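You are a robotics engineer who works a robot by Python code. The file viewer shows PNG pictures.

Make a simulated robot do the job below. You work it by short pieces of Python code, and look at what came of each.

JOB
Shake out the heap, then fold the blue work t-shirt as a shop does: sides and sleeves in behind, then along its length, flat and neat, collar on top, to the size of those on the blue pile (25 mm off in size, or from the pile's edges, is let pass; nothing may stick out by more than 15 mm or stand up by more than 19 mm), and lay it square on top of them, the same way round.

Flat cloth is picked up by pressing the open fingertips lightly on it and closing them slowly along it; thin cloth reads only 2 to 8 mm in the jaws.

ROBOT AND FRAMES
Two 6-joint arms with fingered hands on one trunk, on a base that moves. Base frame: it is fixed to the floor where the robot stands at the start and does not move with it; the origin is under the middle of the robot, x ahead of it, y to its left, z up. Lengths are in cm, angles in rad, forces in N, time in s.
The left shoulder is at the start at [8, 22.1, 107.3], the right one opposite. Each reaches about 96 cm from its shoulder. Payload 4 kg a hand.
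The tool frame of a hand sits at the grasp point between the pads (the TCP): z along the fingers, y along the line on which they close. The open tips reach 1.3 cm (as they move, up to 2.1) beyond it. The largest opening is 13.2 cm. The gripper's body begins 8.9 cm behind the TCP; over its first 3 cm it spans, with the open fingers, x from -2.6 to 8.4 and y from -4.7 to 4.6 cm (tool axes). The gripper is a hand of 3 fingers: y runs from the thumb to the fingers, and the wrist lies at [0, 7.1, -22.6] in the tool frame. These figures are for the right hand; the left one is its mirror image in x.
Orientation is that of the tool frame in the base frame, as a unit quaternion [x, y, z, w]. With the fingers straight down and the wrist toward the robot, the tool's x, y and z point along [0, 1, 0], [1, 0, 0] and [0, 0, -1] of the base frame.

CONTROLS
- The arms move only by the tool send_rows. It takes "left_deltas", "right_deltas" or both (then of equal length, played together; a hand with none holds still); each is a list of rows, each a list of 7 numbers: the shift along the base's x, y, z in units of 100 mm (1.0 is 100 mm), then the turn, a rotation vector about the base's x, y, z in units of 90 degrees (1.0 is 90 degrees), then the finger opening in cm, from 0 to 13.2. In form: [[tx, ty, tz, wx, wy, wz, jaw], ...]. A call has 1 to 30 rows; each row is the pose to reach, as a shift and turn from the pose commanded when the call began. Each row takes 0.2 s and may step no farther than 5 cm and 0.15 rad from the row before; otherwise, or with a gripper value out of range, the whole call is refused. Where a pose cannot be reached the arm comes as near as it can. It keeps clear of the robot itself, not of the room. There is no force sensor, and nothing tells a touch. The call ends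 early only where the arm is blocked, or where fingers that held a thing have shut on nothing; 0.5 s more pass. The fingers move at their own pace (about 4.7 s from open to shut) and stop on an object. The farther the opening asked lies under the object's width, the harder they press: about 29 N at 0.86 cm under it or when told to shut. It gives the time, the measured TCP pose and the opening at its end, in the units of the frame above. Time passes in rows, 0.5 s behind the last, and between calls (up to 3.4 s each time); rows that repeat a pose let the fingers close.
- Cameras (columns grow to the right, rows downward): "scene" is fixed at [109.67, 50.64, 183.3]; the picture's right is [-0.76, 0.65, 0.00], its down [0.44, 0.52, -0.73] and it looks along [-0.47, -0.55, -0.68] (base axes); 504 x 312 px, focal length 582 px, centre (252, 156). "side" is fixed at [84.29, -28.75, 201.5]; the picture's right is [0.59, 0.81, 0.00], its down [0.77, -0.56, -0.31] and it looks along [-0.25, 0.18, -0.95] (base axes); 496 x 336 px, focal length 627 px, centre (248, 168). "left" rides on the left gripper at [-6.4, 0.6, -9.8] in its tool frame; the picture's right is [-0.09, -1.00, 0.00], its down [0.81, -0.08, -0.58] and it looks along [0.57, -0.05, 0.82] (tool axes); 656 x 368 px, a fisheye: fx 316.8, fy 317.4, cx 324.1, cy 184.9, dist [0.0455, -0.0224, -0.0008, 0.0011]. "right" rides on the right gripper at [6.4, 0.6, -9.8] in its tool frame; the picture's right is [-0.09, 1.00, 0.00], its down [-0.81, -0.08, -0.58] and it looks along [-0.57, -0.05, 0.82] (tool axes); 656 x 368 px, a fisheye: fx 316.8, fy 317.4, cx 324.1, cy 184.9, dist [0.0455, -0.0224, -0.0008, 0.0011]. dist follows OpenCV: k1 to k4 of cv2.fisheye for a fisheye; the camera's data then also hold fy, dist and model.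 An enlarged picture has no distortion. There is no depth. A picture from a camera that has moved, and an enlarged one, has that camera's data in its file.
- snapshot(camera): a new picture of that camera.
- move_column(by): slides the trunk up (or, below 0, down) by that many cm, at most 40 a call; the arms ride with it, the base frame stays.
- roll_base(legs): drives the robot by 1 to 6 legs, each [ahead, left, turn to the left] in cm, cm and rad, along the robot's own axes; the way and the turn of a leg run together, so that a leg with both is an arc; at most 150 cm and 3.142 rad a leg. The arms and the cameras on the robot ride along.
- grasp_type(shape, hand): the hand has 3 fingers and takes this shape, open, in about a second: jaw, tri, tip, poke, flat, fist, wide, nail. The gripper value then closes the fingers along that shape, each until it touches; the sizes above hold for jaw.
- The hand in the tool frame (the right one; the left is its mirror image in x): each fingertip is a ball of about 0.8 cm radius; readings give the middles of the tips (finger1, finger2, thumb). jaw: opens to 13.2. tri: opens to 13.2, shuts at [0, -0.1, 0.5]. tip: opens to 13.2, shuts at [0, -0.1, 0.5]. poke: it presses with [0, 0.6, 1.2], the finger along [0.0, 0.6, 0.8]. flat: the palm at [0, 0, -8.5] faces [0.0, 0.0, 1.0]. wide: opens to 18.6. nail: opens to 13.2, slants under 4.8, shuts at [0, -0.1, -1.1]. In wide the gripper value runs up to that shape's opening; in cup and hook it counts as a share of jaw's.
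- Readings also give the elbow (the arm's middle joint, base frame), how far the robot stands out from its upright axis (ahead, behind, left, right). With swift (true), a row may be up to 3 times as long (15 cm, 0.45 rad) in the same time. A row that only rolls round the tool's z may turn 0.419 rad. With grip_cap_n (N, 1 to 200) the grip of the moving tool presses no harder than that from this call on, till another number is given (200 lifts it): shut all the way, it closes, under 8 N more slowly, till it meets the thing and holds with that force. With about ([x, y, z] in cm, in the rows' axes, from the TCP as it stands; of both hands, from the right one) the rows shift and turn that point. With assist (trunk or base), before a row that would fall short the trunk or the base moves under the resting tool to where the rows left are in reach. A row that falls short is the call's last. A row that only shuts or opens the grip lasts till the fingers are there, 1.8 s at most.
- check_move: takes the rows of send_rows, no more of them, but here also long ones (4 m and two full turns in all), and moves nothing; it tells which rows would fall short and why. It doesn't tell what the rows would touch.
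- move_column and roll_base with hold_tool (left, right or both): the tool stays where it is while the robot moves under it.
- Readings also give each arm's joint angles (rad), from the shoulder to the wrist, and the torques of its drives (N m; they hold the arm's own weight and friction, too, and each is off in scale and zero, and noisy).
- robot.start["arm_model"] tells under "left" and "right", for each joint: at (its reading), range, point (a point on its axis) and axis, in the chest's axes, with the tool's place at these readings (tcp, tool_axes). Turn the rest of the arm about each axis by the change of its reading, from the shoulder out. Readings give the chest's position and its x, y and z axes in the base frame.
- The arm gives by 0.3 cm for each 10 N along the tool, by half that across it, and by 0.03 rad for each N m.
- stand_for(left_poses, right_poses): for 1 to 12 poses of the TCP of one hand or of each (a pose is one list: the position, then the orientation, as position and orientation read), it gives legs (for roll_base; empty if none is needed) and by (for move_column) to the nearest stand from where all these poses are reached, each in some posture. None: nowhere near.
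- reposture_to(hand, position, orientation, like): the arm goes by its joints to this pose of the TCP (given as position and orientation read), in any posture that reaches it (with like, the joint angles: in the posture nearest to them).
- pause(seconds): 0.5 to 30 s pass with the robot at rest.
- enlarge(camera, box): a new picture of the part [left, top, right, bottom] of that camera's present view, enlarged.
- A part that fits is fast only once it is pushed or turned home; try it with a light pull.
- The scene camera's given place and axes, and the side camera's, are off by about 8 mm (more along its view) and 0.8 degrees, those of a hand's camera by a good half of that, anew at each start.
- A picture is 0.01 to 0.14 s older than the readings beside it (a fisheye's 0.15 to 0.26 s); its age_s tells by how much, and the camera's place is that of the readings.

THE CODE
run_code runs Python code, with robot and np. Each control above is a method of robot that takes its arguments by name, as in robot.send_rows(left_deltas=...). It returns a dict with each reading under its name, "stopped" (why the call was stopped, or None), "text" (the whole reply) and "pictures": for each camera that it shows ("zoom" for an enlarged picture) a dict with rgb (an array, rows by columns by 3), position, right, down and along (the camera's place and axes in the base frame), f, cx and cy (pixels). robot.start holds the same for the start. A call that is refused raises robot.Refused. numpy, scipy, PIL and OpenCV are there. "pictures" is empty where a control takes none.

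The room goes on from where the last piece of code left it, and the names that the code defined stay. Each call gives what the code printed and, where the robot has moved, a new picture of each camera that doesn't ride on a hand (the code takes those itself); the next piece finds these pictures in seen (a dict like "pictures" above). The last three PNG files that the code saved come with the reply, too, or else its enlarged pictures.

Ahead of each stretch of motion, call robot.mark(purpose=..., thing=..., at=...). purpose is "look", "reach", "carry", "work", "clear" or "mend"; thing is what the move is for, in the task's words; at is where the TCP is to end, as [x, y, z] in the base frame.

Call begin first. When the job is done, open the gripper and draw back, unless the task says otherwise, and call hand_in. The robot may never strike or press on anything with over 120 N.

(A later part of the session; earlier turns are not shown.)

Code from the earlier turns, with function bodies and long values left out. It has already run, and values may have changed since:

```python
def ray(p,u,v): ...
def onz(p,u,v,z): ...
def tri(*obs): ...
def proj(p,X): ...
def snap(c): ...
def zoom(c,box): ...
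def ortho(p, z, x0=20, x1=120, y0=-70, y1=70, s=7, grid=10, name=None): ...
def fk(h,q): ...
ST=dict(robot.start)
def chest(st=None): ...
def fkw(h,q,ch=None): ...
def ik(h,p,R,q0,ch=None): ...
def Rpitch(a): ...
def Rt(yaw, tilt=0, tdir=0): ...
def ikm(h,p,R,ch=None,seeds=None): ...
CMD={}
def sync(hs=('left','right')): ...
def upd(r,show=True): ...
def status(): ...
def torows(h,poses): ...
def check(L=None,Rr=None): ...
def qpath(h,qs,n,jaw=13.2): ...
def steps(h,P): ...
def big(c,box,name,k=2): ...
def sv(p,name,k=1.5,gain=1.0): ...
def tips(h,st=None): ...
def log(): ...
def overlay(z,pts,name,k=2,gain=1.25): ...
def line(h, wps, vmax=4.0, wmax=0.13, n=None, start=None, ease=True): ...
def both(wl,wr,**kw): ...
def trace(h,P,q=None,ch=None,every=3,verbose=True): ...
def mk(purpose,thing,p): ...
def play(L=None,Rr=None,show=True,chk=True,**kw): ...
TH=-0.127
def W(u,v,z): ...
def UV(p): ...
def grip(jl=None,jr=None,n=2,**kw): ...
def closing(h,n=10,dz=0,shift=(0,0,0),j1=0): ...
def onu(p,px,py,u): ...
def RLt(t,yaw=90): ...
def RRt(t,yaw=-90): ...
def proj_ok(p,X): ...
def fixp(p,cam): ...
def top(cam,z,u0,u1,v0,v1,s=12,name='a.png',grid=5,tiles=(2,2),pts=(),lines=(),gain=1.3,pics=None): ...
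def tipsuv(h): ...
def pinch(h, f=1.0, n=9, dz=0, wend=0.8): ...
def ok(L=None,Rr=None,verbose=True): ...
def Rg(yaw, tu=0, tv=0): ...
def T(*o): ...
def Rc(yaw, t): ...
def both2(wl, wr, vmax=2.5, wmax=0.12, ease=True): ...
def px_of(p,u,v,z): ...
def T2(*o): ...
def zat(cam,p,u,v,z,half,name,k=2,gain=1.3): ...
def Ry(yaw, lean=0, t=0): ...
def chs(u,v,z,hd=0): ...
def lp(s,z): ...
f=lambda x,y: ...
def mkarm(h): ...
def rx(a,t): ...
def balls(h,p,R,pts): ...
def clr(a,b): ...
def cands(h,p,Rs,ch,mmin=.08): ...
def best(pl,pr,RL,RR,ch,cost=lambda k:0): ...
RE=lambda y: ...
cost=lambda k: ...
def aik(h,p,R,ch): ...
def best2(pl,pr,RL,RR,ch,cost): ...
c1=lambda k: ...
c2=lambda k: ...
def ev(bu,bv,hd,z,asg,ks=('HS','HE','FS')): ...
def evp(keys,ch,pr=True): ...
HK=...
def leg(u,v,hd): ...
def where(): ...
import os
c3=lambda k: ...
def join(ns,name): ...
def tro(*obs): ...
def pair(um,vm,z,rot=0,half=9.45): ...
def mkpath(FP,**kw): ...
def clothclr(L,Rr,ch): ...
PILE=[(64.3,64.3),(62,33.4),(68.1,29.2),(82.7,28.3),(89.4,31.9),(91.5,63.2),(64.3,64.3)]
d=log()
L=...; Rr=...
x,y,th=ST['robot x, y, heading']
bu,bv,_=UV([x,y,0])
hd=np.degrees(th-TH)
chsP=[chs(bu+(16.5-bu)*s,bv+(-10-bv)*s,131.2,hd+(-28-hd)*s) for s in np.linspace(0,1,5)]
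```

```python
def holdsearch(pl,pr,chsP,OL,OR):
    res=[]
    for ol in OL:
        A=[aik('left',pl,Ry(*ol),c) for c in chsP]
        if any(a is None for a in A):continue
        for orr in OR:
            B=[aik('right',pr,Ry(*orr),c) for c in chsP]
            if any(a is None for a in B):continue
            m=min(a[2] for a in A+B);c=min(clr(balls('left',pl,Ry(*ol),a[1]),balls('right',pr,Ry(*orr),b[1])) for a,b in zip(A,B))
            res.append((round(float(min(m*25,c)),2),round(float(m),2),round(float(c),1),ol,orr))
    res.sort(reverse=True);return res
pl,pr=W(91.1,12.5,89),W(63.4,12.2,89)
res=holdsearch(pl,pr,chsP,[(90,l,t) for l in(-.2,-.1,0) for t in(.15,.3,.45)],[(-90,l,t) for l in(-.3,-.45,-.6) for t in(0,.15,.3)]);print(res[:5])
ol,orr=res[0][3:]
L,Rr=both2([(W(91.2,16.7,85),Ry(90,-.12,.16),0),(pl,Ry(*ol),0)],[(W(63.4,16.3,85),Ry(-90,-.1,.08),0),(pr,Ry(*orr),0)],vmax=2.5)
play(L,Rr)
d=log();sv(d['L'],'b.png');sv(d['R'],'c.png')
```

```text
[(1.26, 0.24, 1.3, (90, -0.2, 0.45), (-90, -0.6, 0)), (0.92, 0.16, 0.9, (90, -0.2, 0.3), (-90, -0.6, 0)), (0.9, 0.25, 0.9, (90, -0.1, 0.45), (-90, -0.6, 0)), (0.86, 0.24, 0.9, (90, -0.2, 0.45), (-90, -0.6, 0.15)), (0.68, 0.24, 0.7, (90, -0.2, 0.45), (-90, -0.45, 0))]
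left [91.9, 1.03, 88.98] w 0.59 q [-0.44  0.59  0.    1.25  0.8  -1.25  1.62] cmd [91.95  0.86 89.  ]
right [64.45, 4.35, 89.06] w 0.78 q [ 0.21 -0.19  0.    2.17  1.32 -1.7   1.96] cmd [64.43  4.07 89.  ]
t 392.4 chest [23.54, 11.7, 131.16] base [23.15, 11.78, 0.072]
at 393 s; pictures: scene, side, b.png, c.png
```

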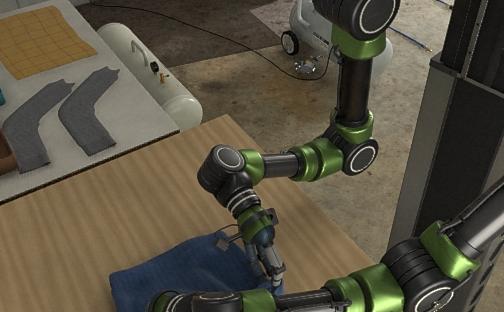

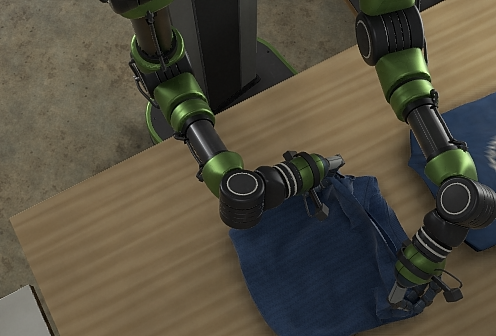

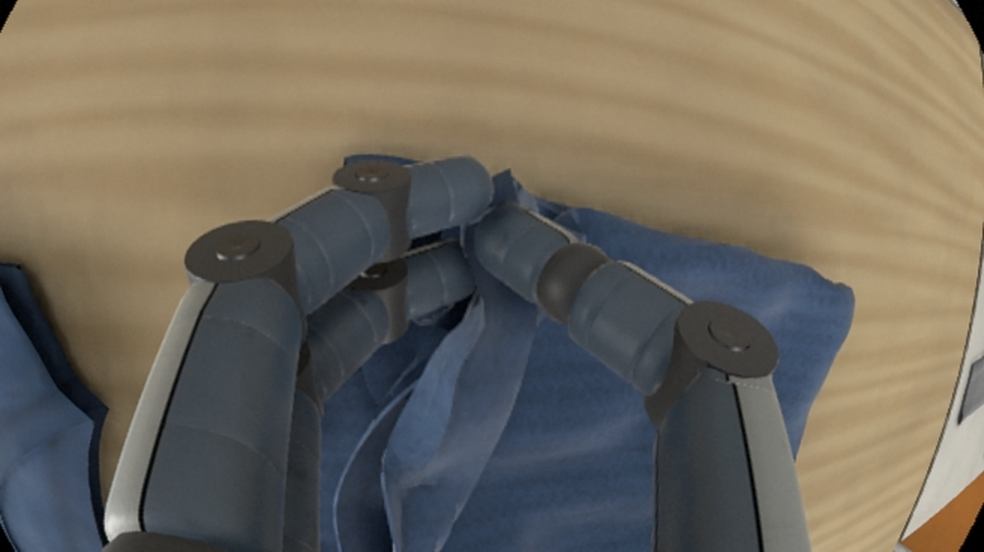

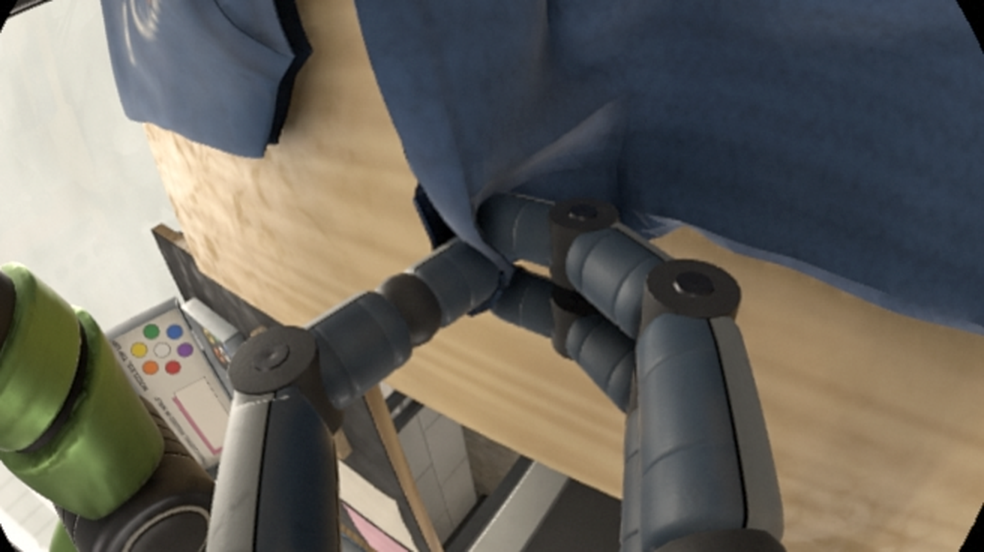

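```python
cur=((CMD['left'][0],CMD['left'][1]),(CMD['right'][0],CMD['right'][1]))
UK=[cur,((W(90.9,2,99),Ry(90,-.2,.5)),(W(63.3,2,99),Ry(-90,-.65,.25))),((W(90.8,-9,108),Ry(90,-.15,.6)),(W(63.2,-9,108),Ry(-90,-.55,.6))),((W(90.7,-25,98),Ry(90,-.15,.45)),(W(63.2,-25,98),Ry(-90,-.35,.6))),((W(90.7,-41,83),Ry(90,-.15,.35)),(W(63.2,-41,83),Ry(-90,0,.3)))]
for b in[(16.5,-10,-24),(17,-13,-18),(17,-16,-12),(17,-12,-14),(17,-18,-8),(18,-12,-20)]:
    ch=chs(b[0],b[1],131.2,b[2]);print(b,evp(UK,ch));print('     ',evp([HK[0],((W(86.3,-40.7,81.5),Ry(93,.15,.25)),HK[0][1])]+HK[3:],ch))
```

```text
(16.5, -10, -24) ['m0.27/0.85 c1.9 e98/100', 'm0.29/0.71 c3.5 e98/97', 'm0.32/0.38 c6.0 e100/96', 'm0.60/0.37 c12.0 e101/94', 'm0.74/0.16 c13.3 e107/95']
      ['XL', 'm0.57/0.11 c3.4 e110/98', 'm0.27/0.51 c5.6 e99/97', 'm0.18/0.81 c3.7 e97/98', 'm0.10/0.60 c4.2 e99/107']
(17, -13, -18) ['m0.27/0.91 c2.1 e99/99', 'm0.28/0.72 c3.0 e99/96', 'm0.32/0.32 c5.5 e101/95', 'm0.59/0.34 c11.4 e101/93', 'm0.72/0.17 c13.3 e107/94']
      ['XL', 'm0.56/0.11 c3.4 e110/97', 'm0.27/0.43 c5.3 e99/96', 'm0.18/0.87 c3.4 e97/97', 'm0.11/0.67 c4.4 e100/106']
(17, -16, -12) ['m0.28/0.96 c2.5 e100/99', 'm0.29/0.69 c2.5 e100/96', 'm0.33/0.27 c5.0 e102/95', 'm0.59/0.27 c10.7 e102/93', 'm0.64/0.19 c13.3 e108/93']
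      ['XL', 'm0.49/0.12 c3.4 e111/95', 'm0.28/0.38 c4.9 e100/96', 'm0.18/0.85 c3.3 e98/97', 'm0.13/0.69 c5.0 e101/106']
(17, -12, -14) ['m0.31/0.89 c3.0 e99/98', 'm0.32/0.65 c3.9 e100/95', 'm0.36/0.26 c6.3 e102/95', 'm0.64/0.30 c12.1 e102/93', 'XL']
      ['XL', 'XL', 'm0.31/0.37 c5.7 e100/96', 'm0.22/0.80 c4.1 e98/97', 'm0.15/0.84 c5.3 e100/103']
(17, -18, -8) ['m0.29/0.95 c2.6 e102/99', 'm0.29/0.67 c2.1 e101/96', 'm0.33/0.25 c4.7 e102/95', 'm0.59/0.22 c10.2 e102/93', 'm0.57/0.21 c13.3 e110/93']
      ['XL', 'XL', 'm0.29/0.35 c4.7 e100/95', 'm0.19/0.83 c3.3 e99/97', 'm0.15/0.69 c5.6 e103/105']
(18, -12, -20) ['m0.25/0.89 c1.6 e98/99', 'm0.27/0.70 c3.1 e98/96', 'm0.31/0.30 c5.7 e100/95', 'm0.58/0.34 c11.6 e100/93', 'm0.81/0.16 c13.3 e106/94']
      ['m0.56/0.10 c5.1 e110/97', 'm0.67/0.10 c3.4 e108/97', 'm0.26/0.42 c5.4 e99/96', 'm0.17/0.85 c3.4 e97/97', 'm0.09/0.74 c3.9 e99/105']
at 393 s; pictures: none, as the robot has not moved
```

```python
TB=(17.8,-12.5,-19)
chsP=[chs(bu+(TB[0]-bu)*s,bv+(TB[1]-bv)*s,131.2,hd+(TB[2]-hd)*s) for s in np.linspace(0,1,5)]
for v,z in[(8,93),(4,97),(0,100.5)]:
    res=holdsearch(W(91,v,z),W(63.4,v,z),chsP,[(90,l,t) for l in(-.3,-.2,-.1) for t in(.3,.45,.6)],[(-90,l,t) for l in(-.45,-.6,-.75,-.9) for t in(-.15,0,.15,.3)]);print(v,res[:3])
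```

```text
8 [(4.45, 0.18, 4.4, (90, -0.3, 0.6), (-90, -0.9, 0)), (3.9, 0.22, 3.9, (90, -0.3, 0.6), (-90, -0.9, 0.15)), (3.9, 0.18, 3.9, (90, -0.3, 0.45), (-90, -0.9, 0))]
4 [(3.78, 0.15, 4.3, (90, -0.3, 0.6), (-90, -0.9, 0.3)), (3.75, 0.15, 4.1, (90, -0.3, 0.6), (-90, -0.75, 0.3)), (3.73, 0.15, 3.7, (90, -0.2, 0.6), (-90, -0.9, 0.3))]
0 [(1.92, 0.08, 5.0, (90, -0.3, 0.6), (-90, -0.9, 0.3)), (1.92, 0.08, 4.2, (90, -0.3, 0.45), (-90, -0.9, 0.3)), (1.92, 0.08, 4.1, (90, -0.2, 0.6), (-90, -0.9, 0.3))]
at 393 s; pictures: none, as the robot has not moved
```

```python
L,Rr=both2([(W(91,8,93),Ry(90,-.3,.56),0)],[(W(63.4,8,93),Ry(-90,-.85,0.03),0)],vmax=2.5)
play(L,Rr,show=False)
r=robot.roll_base(legs=[leg(*TB)],hold_tool='both');upd(r,False);sync();where();status()
d=log()
UP=[(90.9,63.3,1,100,(90,-.25,.56),(-90,-.75,.25)),(90.8,63.2,-9,107.5,(90,-.15,.6),(-90,-.55,.58)),(90.7,63.1,-17,105.5,(90,-.15,.55),(-90,-.45,.62)),(90.6,63,-27,96,(90,-.15,.45),(-90,-.3,.56)),(90.5,63,-37,86.5,(90,-.15,.38),(-90,-.1,.38))]
L,Rr=both2([(W(a,v,z),Ry(*ol),0) for a,b,v,z,ol,orr in UP],[(W(b,v,z),Ry(*orr),0) for a,b,v,z,ol,orr in UP],vmax=3.2)
print(len(L),evp([((a[0],a[1]),(b[0],b[1])) for a,b in list(zip(L,Rr))[::2]+[(L[-1],Rr[-1])]],chest()),ok(L,Rr))
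```

```text
STOPPED: stopped in leg 1: the robot was blocked (the scanner: something stands in the base's way); the commanded pose is now the measured one
base [19.8 -7.2] -13.1 chest z 131.16 L [90.9 10.  93. ] R [63.4  9.6 93. ]
left [91.42, -1.56, 92.98] w 0.48 q [ 0.45  0.33  0.    1.72  1.09 -1.62  1.45] cmd [91.42 -1.56 92.98]
right [64.06, 1.5, 92.99] w 0.77 q [-0.66  0.2   0.    1.71  1.39 -1.17  1.92] cmd [64.06  1.5  92.99]
t 403.4 chest [18.88, -9.89, 131.16] base [18.69, -9.68, -0.355]
24 ['m0.39/0.82 c6.0 e97/95', 'm0.40/0.67 c6.0 e97/94', 'm0.40/0.50 c6.5 e98/94', 'm0.39/0.33 c7.0 e99/94', 'm0.38/0.18 c7.6 e100/94', 'm0.42/0.12 c9.1 e101/94', 'm0.49/0.11 c10.8 e101/93', 'm0.58/0.15 c12.0 e102/93', 'm0.69/0.22 c13.5 e102/93', 'm0.81/0.18 c14.8 e103/93', 'm0.94/0.11 c14.4 e104/93', 'm0.91/0.07 c14.1 e106/93', 'm0.85/0.06 c13.9 e107/93'] True
at 404 s; pictures: scene, side
```

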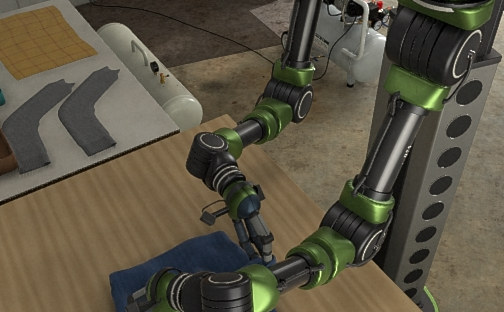

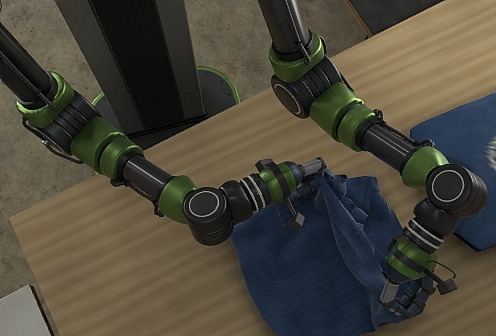

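```python
play(L,Rr)
d=log();sv(d['L'],'c.png');top('scene',80.8,52,100,-50,15,s=14,name='b.png')
P=top('side',81,50,98,-45,35,s=12,name='a.png',lines=[PILE])
```

```text
left [84.98, -48.3, 86.53] w 0.48 q [-0.44  0.76  0.    0.92  0.56 -0.92  1.92] cmd [ 85.08 -48.16  86.5 ]
right [57.7, -44.84, 86.49] w 0.77 q [ 0.22 -0.    0.    2.08  0.96 -1.94  1.41] cmd [ 57.81 -44.68  86.5 ]
t 412.5 chest [18.82, -10.15, 131.16] base [18.69, -9.68, -0.355]
at 413 s; pictures: scene, side, c.png, b.png, a.png
```

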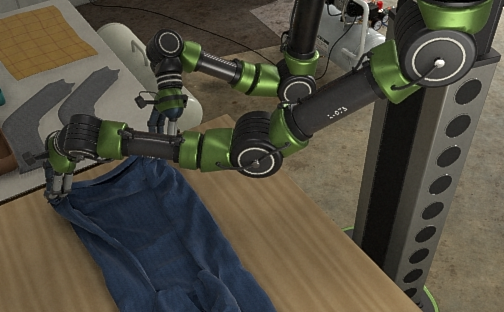

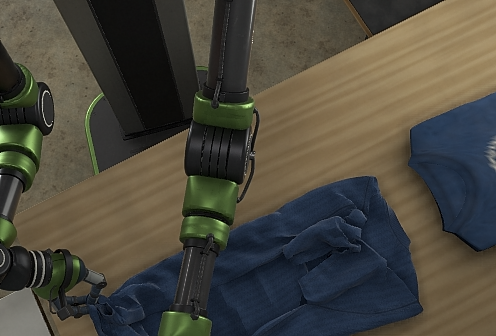

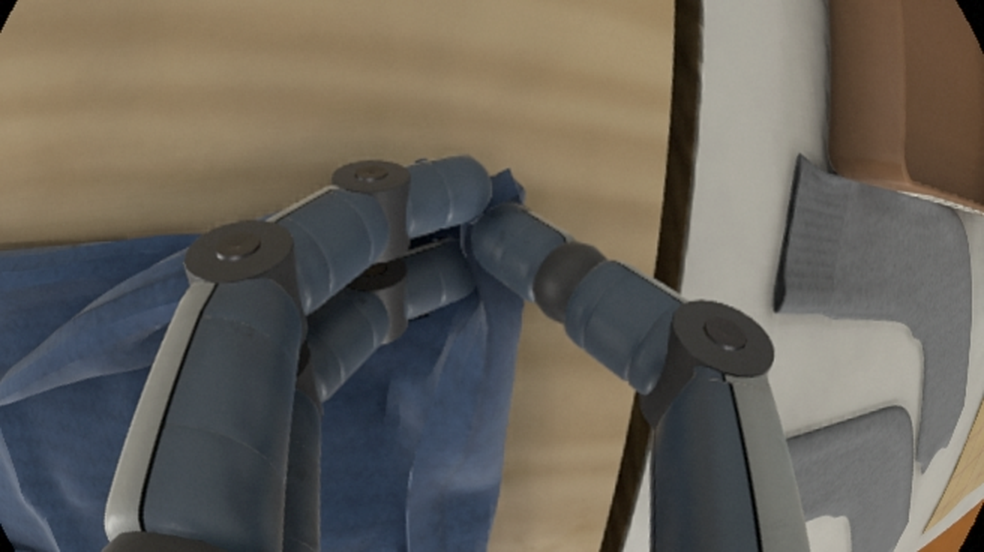

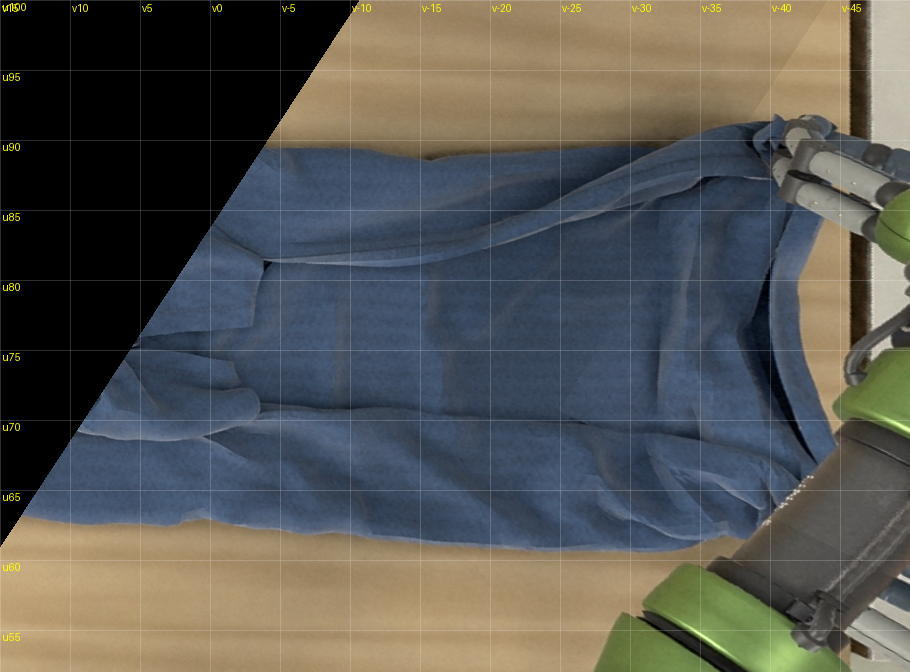

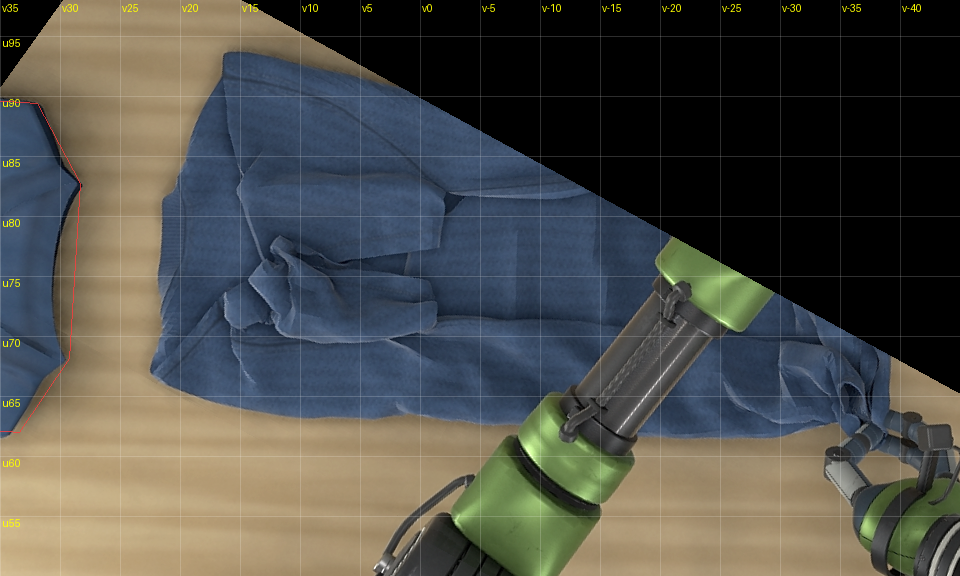

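```python
L,Rr=both2([(W(90.7,-39.3,84),Ry(90,-.17,.37),0),(W(90.8,-40.3,82.6),Ry(90,-.2,.37),0)],[(W(62.9,-39.3,84),Ry(-90,-.05,.38),0),(W(62.8,-40.3,82.6),Ry(-90,0,.38),0)],vmax=1.5)
a=[(L[-1][0]+W(0,-.17,.03)*i,L[-1][1],.5+.38*i) for i in range(1,7)];b=[(Rr[-1][0]+W(0,-.17,0)*i,Rr[-1][1],.8+.35*i) for i in range(1,7)]
L+=a+[a[-1]];Rr+=b+[b[-1]]
sL,sR=CMD['left'],CMD['right'];CMD['left'],CMD['right']=list(L[-1]),list(Rr[-1])
a,b=both2([(W(90.6,-44,83.2),Ry(90,-.26,.42),2.8),(W(90,-44,86),Ry(90,-.24,.42),2.8),(W(86,-39,90),Ry(80,-.1,.35),2.8)],
          [(W(62.8,-44,82.9),Ry(-90,0,.42),2.9),(W(63,-44,86),Ry(-90,0,.48),2.9),(W(65,-39,90),Ry(-90,-.1,.5),2.9)],vmax=2.0)
CMD['left'],CMD['right']=sL,sR
L+=a;Rr+=b
print(len(L),evp([((a[0],a[1]),(b[0],b[1])) for a,b in list(zip(L,Rr))[::3]+[(L[-1],Rr[-1])]],chest()),ok(L,Rr))
play(L,Rr)
d=log();sv(d['L'],'b.png');sv(d['R'],'c.png');top('scene',80.8,52,100,-50,15,s=14,name='a.png');
```

```text
['left hand would fall short: row 16 (row 16: the arm is stretched; short by 0.8 cm and 0.017 rad; another posture of the arm reaches the last pose; with assist the robot l']
25 ['m0.83/0.07 c14.0 e107/93', 'm0.64/0.08 c14.2 e109/93', 'm0.45/0.11 c14.3 e111/93', 'XL', 'XL', 'XL', 'm0.53/0.06 c13.9 e111/93', 'm0.79/0.04 c12.3 e108/93', 'm0.87/0.08 c9.7 e106/93', 'm0.87/0.08 c9.7 e106/93'] False
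Traceback (most recent call last):
  File "code156", line 10, in <module>
    play(L,Rr)
    ~~~~^^^^^^
  File "code19", line 10, in play
    if 'fall short' in r['text']: raise RuntimeError('CHECK n=%d: '%n+r['text'][:700])
                                  ^^^^^^^^^^^^^^^^^^^^^^^^^^^^^^^^^^^^^^^^^^^^^^^^^^^^
RuntimeError: CHECK n=25: left hand would fall short: row 16 (row 16: the arm is stretched; short by 0.8 cm and 0.017 rad; another posture of the arm reaches the last pose; with assist the robot looks for a place from which the rows are in reach)
left fingertips at the last pose, as now bent (base frame): [[81.8, -49.4, 90.0], [79.6, -48.7, 89.2], [80.2, -50.3, 89.9]]
right fingertips at the last pose, as now bent (base frame): [[60.6, -47.9, 90.2], [58.5, -47.7, 89.1], [59.5, -46.7, 90.1]]
at 413 s; pictures: scene, side
```

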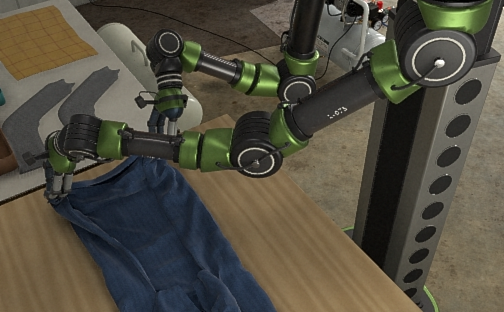

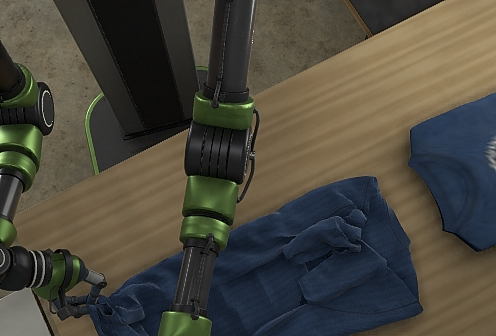

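```python
L,Rr=both2([(W(90.7,-39.3,84),Ry(90,-.24,.44),0),(W(90.7,-40.3,82.8),Ry(90,-.3,.48),0)],[(W(62.9,-39.3,84),Ry(-90,-.05,.4),0),(W(62.8,-40.3,82.6),Ry(-90,0,.4),0)],vmax=1.5)
a=[(L[-1][0]+W(0,-.15,.06)*i,L[-1][1],.5+.38*i) for i in range(1,7)];b=[(Rr[-1][0]+W(0,-.17,0)*i,Rr[-1][1],.8+.35*i) for i in range(1,7)]
L+=a+[a[-1]];Rr+=b+[b[-1]]
sL,sR=CMD['left'],CMD['right'];CMD['left'],CMD['right']=list(L[-1]),list(Rr[-1])
a,b=both2([(W(90.3,-43.6,83.5),Ry(90,-.42,.55),2.8),(W(89.5,-43.6,86.3),Ry(90,-.36,.5),2.8),(W(86,-39,90),Ry(85,-.12,.35),2.8)],
          [(W(62.8,-44,82.9),Ry(-90,0,.44),2.9),(W(63,-44,86),Ry(-90,0,.52),2.9),(W(65,-39,90),Ry(-90,-.1,.52),2.9)],vmax=2.0)
CMD['left'],CMD['right']=sL,sR
L+=a;Rr+=b
print(len(L),evp([((a[0],a[1]),(b[0],b[1])) for a,b in list(zip(L,Rr))[::3]+[(L[-1],Rr[-1])]],chest()),ok(L,Rr))
play(L,Rr)
d=log();sv(d['L'],'b.png');sv(d['R'],'c.png');top('scene',80.8,52,100,-50,15,s=14,name='a.png');
```

```text
24 ['m0.84/0.07 c13.9 e106/93', 'm0.75/0.09 c13.8 e106/93', 'm0.68/0.13 c13.5 e106/93', 'm0.66/0.12 c13.6 e107/93', 'm0.64/0.11 c13.6 e107/93', 'm0.59/0.09 c13.8 e107/93', 'm0.77/0.08 c13.8 e106/93', 'm0.96/0.07 c11.3 e106/93', 'm0.92/0.09 c9.8 e105/93'] True
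left [80.26, -49.75, 89.96] w 2.73 q [-0.49  0.73  0.    1.08  0.52 -1.09  2.01] cmd [ 80.37 -49.58  90.  ]
right [59.42, -47.11, 90.01] w 2.77 q [ 0.28  0.03  0.    2.11  1.02 -1.92  1.35] cmd [ 59.54 -46.92  90.  ]
t 418.2 chest [18.82, -10.18, 131.16] base [18.69, -9.68, -0.355]
at 418 s; pictures: scene, side, b.png, c.png, a.png
```

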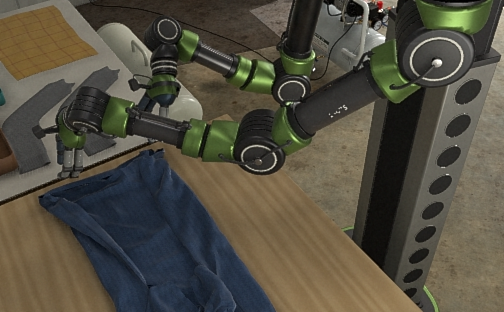

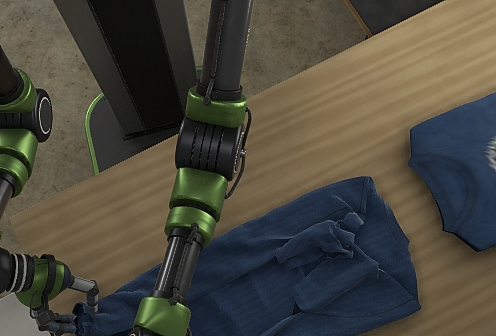

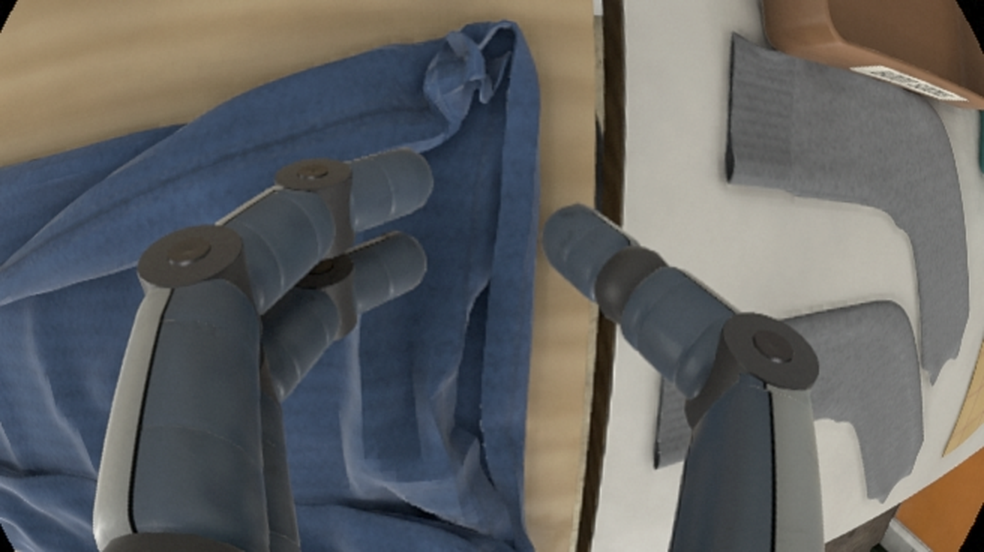

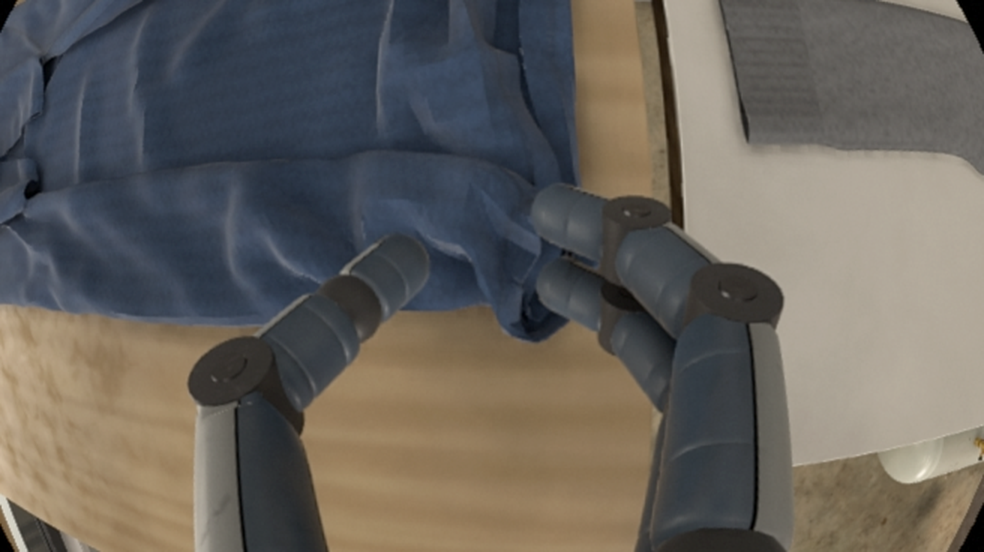

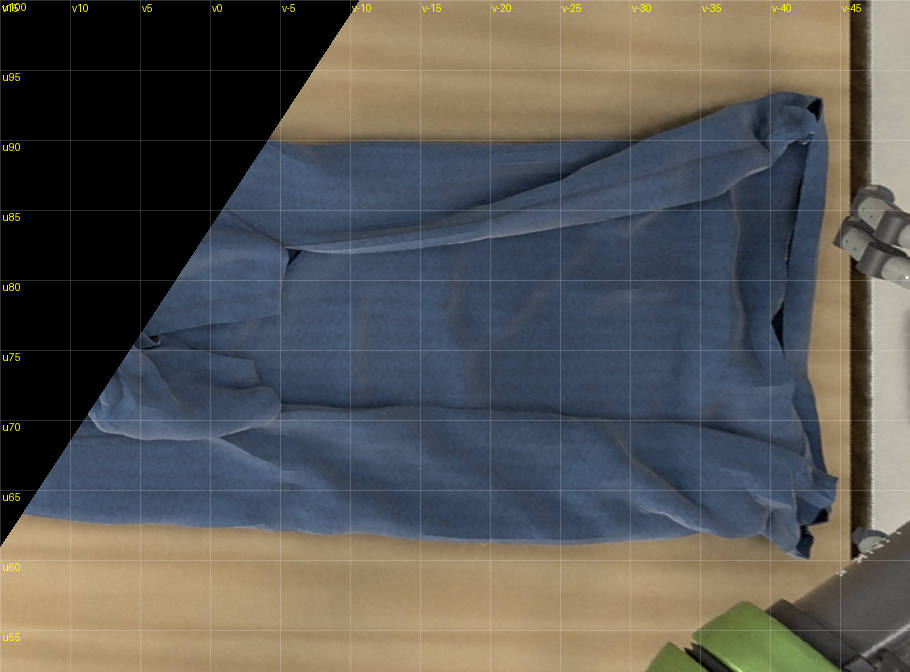

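```python
zat('scene',d['S'],88,-36,81,55,'a.png',2,1.7)
zat('scene',d['S'],65,-36,81,50,'b.png',2,1.7)
P=top('side',81,55,98,-20,30,s=20,name='c.png',gain=1.5)
```

```text
at 418 s; pictures: a.png, b.png, c.png
```

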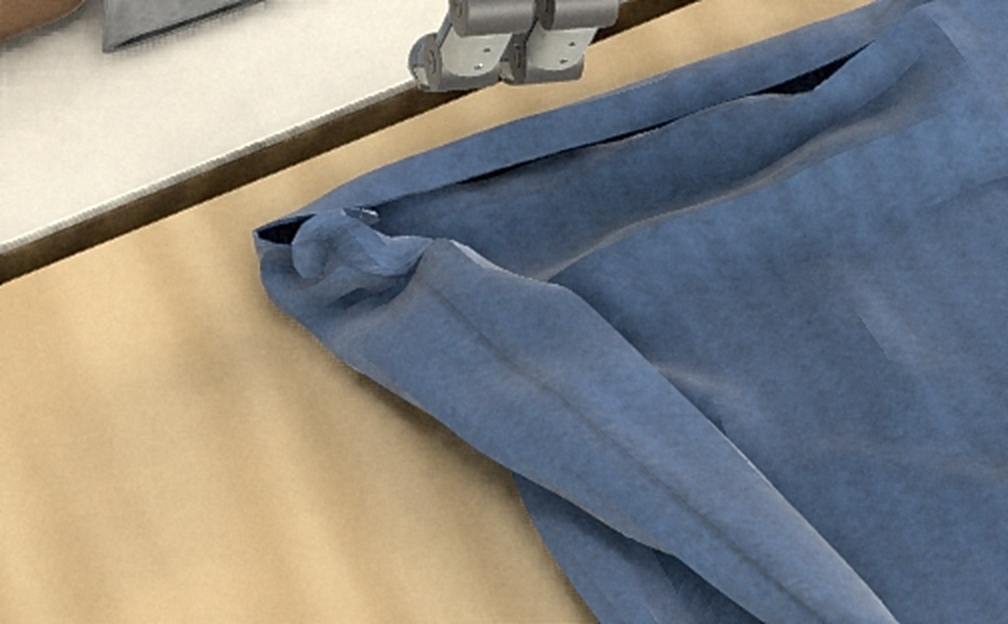

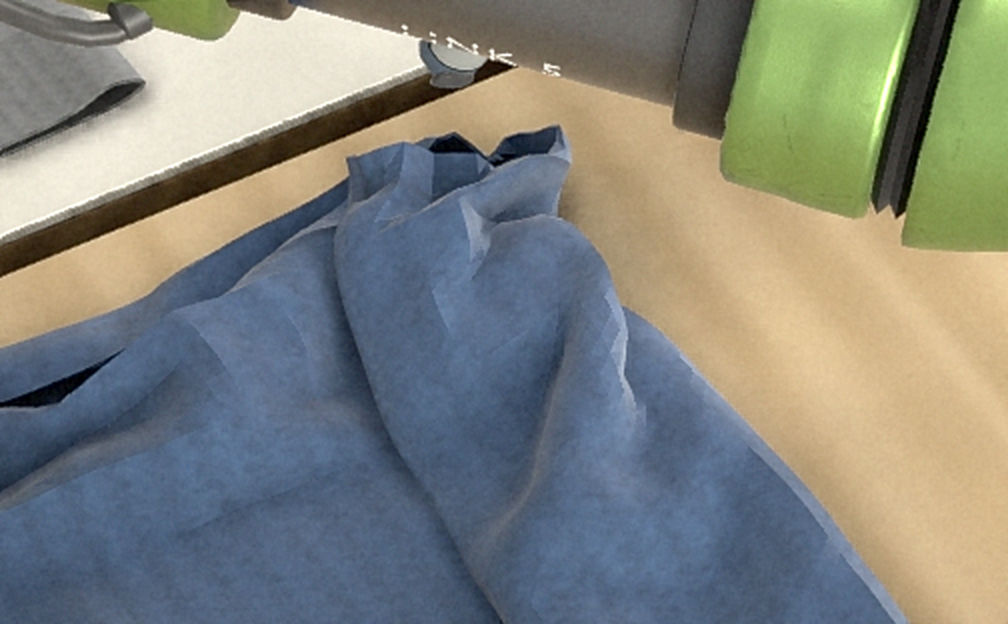

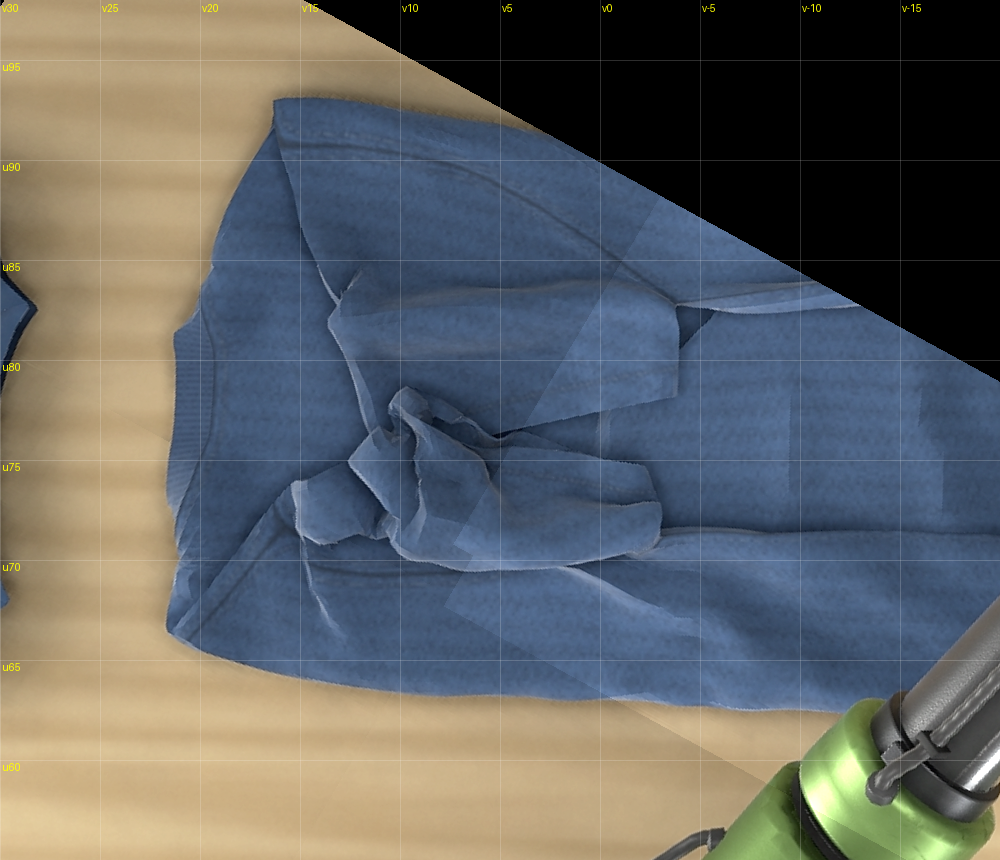

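```python
zsF=zat('scene',d['S'],88,-36,81,55,'t.png',2,1.7);zsN=zat('scene',d['S'],65,-36,81,50,'t.png',2,1.7);os.remove('t.png')
zl=zoom('left',[200,0,400,200]);overlay(zl,[],'a.png',1.5,1.4)
zr=zoom('right',[250,70,450,270]);overlay(zr,[],'b.png',1.5,1.6)
print(UV(np.array(d['L']['position'])),UV(np.array(d['R']['position'])))
```

```text
[ 88.7  -37.61 101.19] [ 65.69 -40.95 101.64]
at 418 s; pictures: a.png, b.png
```

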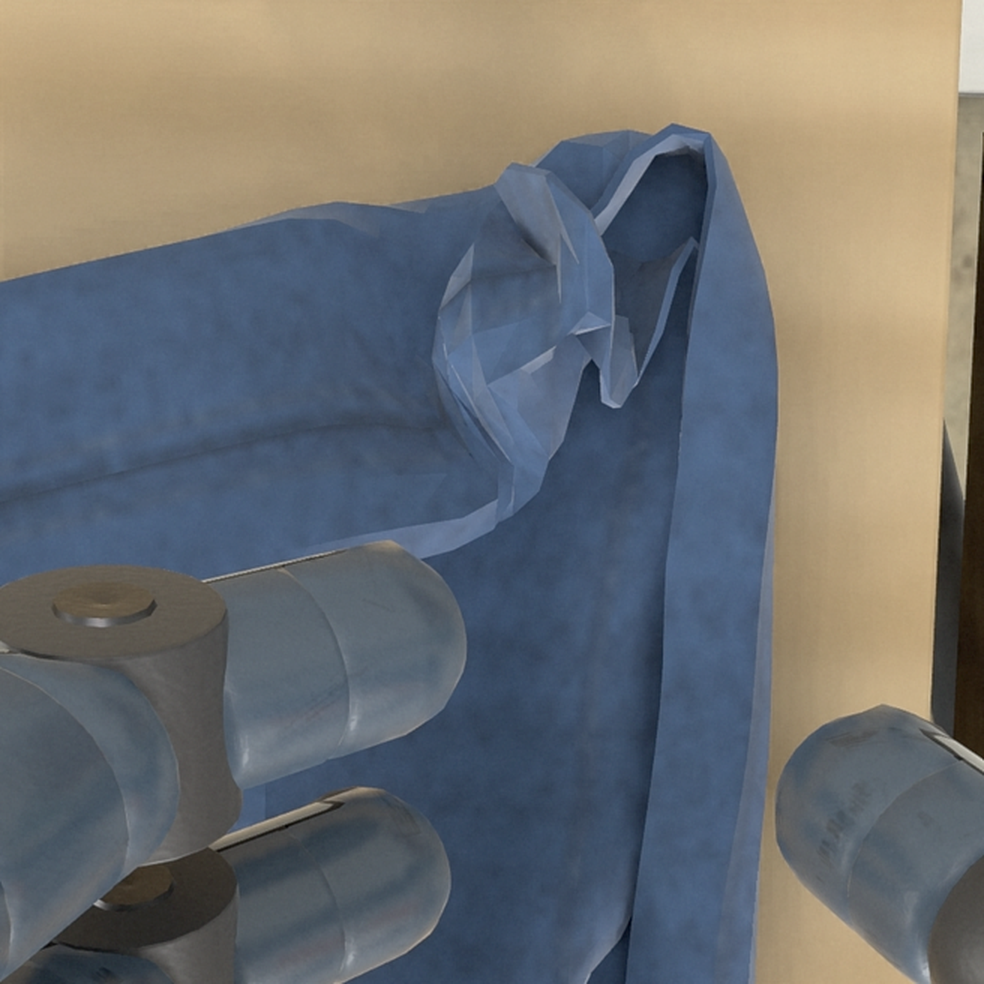

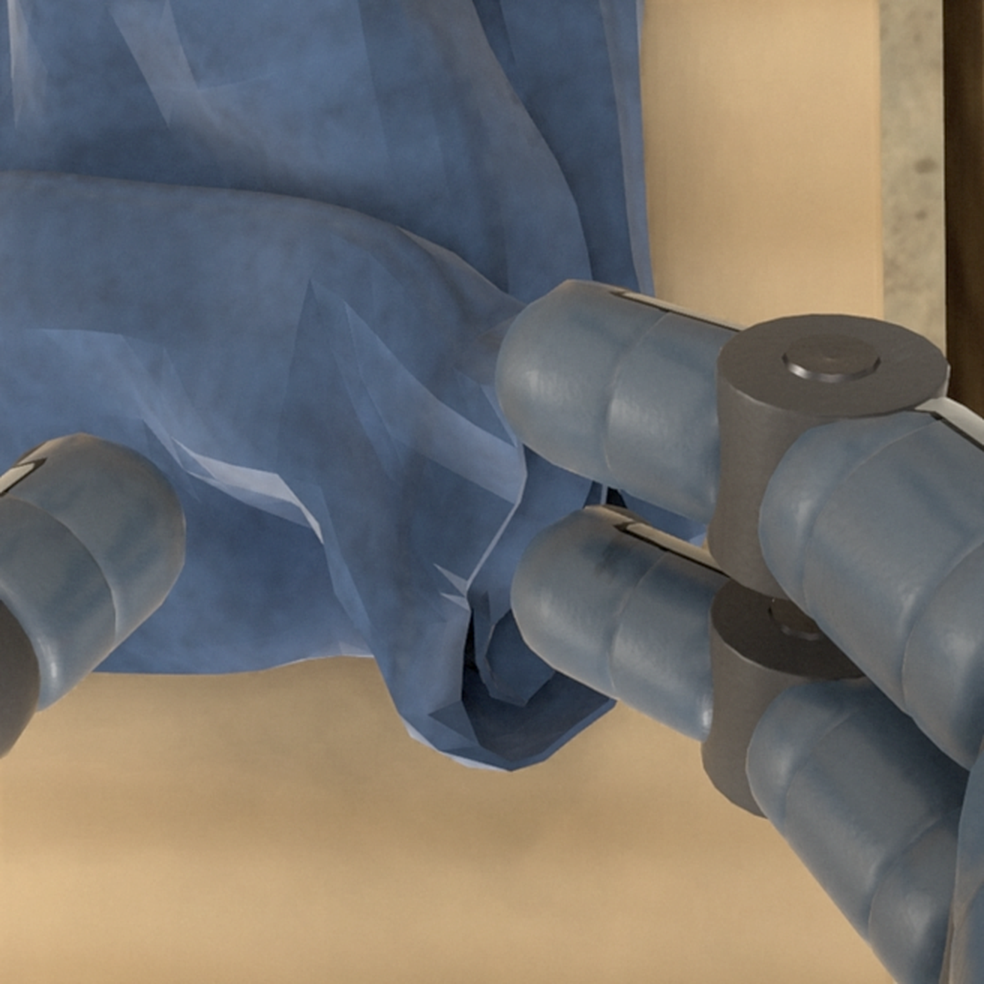

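```python
def rayplane(p,uv,q,uv1,uv2):
    o,dd=ray(p,*uv);o2,d1=ray(q,*uv1);_,d2=ray(q,*uv2);n=np.cross(d1,d2);return UV(o+dd*((o2-o)@n)/(dd@n)).round(1)
f=lambda x,y,k:(x/k-.5,y/k-.5)
print('far seam',rayplane(zl,f(350,425,1.5),zsF,f(432,290,2),f(620,460,2)),rayplane(zl,f(50,492,1.5),zsF,f(432,290,2),f(620,460,2)))
print('near edge',rayplane(zr,f(300,198,1.5),zsN,f(345,290,2),f(400,450,2)),rayplane(zr,f(20,170,1.5),zsN,f(400,450,2),f(490,600,2)))
top('left',82.5,78,98,-46,-25,s=24,name='l.png',pics=[d['L']],gain=1.4);top('right',81.5,57,77,-46,-25,s=24,name='r.png',pics=[d['R']],gain=1.6);join(['l.png','r.png'],'a.png')
for h,p in(('left',W(89.5,-36.5,83)),('right',W(68.7,-37,82)),('left',W(81,-37,83)),('left',W(92,-39,93)),('right',W(61,-39,93))):
    print(h,UV(p).round(0),[(y,l,t,round(float(s[2]),2)) for y in(0,20,180,160,200) for l in(-.3,0,.3) for t in(-.3,0,.3) for s in[aik(h,p,Rg(y,l,t),chest())] if s and s[2]>.1][:40])
```

```text
far seam [ 90.1 -36.9  83.7] [ 89.3 -33.4  84. ]
near edge [ 68.9 -37.5  82.1] [ 69.8 -33.2  81.1]
left [ 90. -36.  83.] [(180, 0, -0.3, 0.61), (180, 0.3, -0.3, 0.88), (180, 0.3, 0, 0.47), (160, 0, -0.3, 0.3), (160, 0.3, -0.3, 0.55), (160, 0.3, 0, 0.61), (200, 0.3, -0.3, 0.77)]
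right [ 69. -37.  82.] [(180, 0.3, 0.3, 0.18), (160, 0, -0.3, 0.16), (160, 0, 0, 0.1), (160, 0.3, -0.3, 0.33), (160, 0.3, 0, 0.16), (200, -0.3, -0.3, 0.31), (200, -0.3, 0, 0.29), (200, -0.3, 0.3, 0.27), (200, 0, -0.3, 0.35), (200, 0, 0, 0.38), (200, 0, 0.3, 0.39), (200, 0.3, -0.3, 0.43), (200, 0.3, 0, 0.55), (200, 0.3, 0.3, 0.61)]
left [ 81. -37.  83.] [(0, 0.3, -0.3, 0.28), (20, 0.3, -0.3, 0.4), (20, 0.3, 0, 0.43), (180, -0.3, -0.3, 0.7), (180, 0, -0.3, 0.83), (180, 0, 0, 0.75), (180, 0.3, -0.3, 1.05), (180, 0.3, 0, 0.9), (160, -0.3, -0.3, 0.3), (160, 0, -0.3, 0.41), (160, 0, 0, 0.43), (160, 0.3, -0.3, 0.62), (160, 0.3, 0, 0.58), (160, 0.3, 0.3, 0.62), (200, -0.3, -0.3, 0.58), (200, 0, -0.3, 0.76), (200, 0, 0, 0.5), (200, 0.3, -0.3, 0.85), (200, 0.3, 0, 0.72)]
left [ 92. -39.  93.] [(180, 0, -0.3, 0.57), (180, 0.3, -0.3, 0.91), (180, 0.3, 0, 0.47), (160, 0, -0.3, 0.3), (160, 0.3, -0.3, 0.44), (160, 0.3, 0, 0.48), (200, 0.3, -0.3, 0.78)]
right [ 61. -39.  93.] [(180, -0.3, -0.3, 0.12), (180, 0.3, 0, 0.11), (200, 0, -0.3, 0.25), (200, 0, 0, 0.25), (200, 0, 0.3, 0.24), (200, 0.3, -0.3, 0.13), (200, 0.3, 0, 0.17), (200, 0.3, 0.3, 0.28)]
at 418 s; pictures: a.png
```

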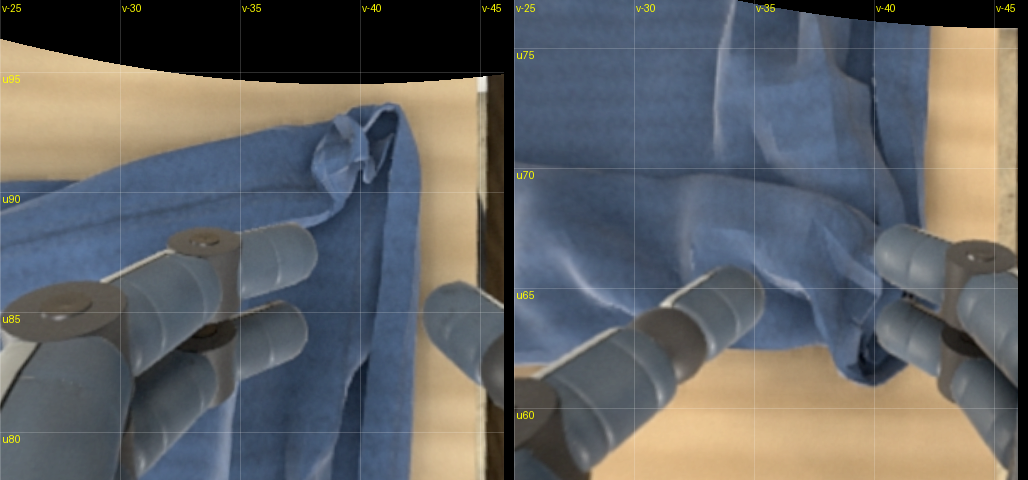

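```python
mk('mend','hem corners of the side flaps of the blue work t-shirt',W(90.4,-39.3,84.3))
d0=d;zl0=zl;zr0=zr
L,Rr=both2([(W(90.4,-39.3,87.8),Ry(97,-.08,.3),3.4)],[(W(68.0,-37.6,85.5),Ry(-168,.1,0),2.8)],vmax=2,wmax=.13)
print(len(L),evp([((a[0],a[1]),(b[0],b[1])) for a,b in list(zip(L,Rr))[::3]+[(L[-1],Rr[-1])]],chest()),ok(L,Rr))
play(L,Rr)
d=log();zl=zoom('left',[220,40,440,260]);overlay(zl,[],'a.png',1.5,1.4);sv(d['R'],'b.png',1.5,1.3)
zat('scene',d['S'],78,-38,83,95,'c.png',2,1.7);
```

```text
16 ['m0.92/0.11 c9.7 e106/93', 'm0.96/0.26 c9.3 e106/93', 'm0.90/0.39 c9.3 e107/93', 'm0.82/0.46 c9.7 e108/93', 'm0.72/0.41 c8.8 e110/94', 'm0.64/0.20 c7.6 e111/94', 'm0.64/0.20 c7.6 e111/94'] True
left [84.62, -50.61, 87.76] w 3.21 q [-0.49  0.91  0.    0.7   0.41 -0.88  2.15] cmd [ 84.69 -50.43  87.8 ]
right [62.57, -46.06, 85.49] w 2.77 q [-0.04  0.16  0.    1.94  0.22 -1.54  2.8 ] cmd [ 62.69 -45.91  85.5 ]
t 422.0 chest [18.87, -10.18, 131.16] base [18.69, -9.68, -0.355]
at 422 s; pictures: scene, side, a.png, b.png, c.png
```

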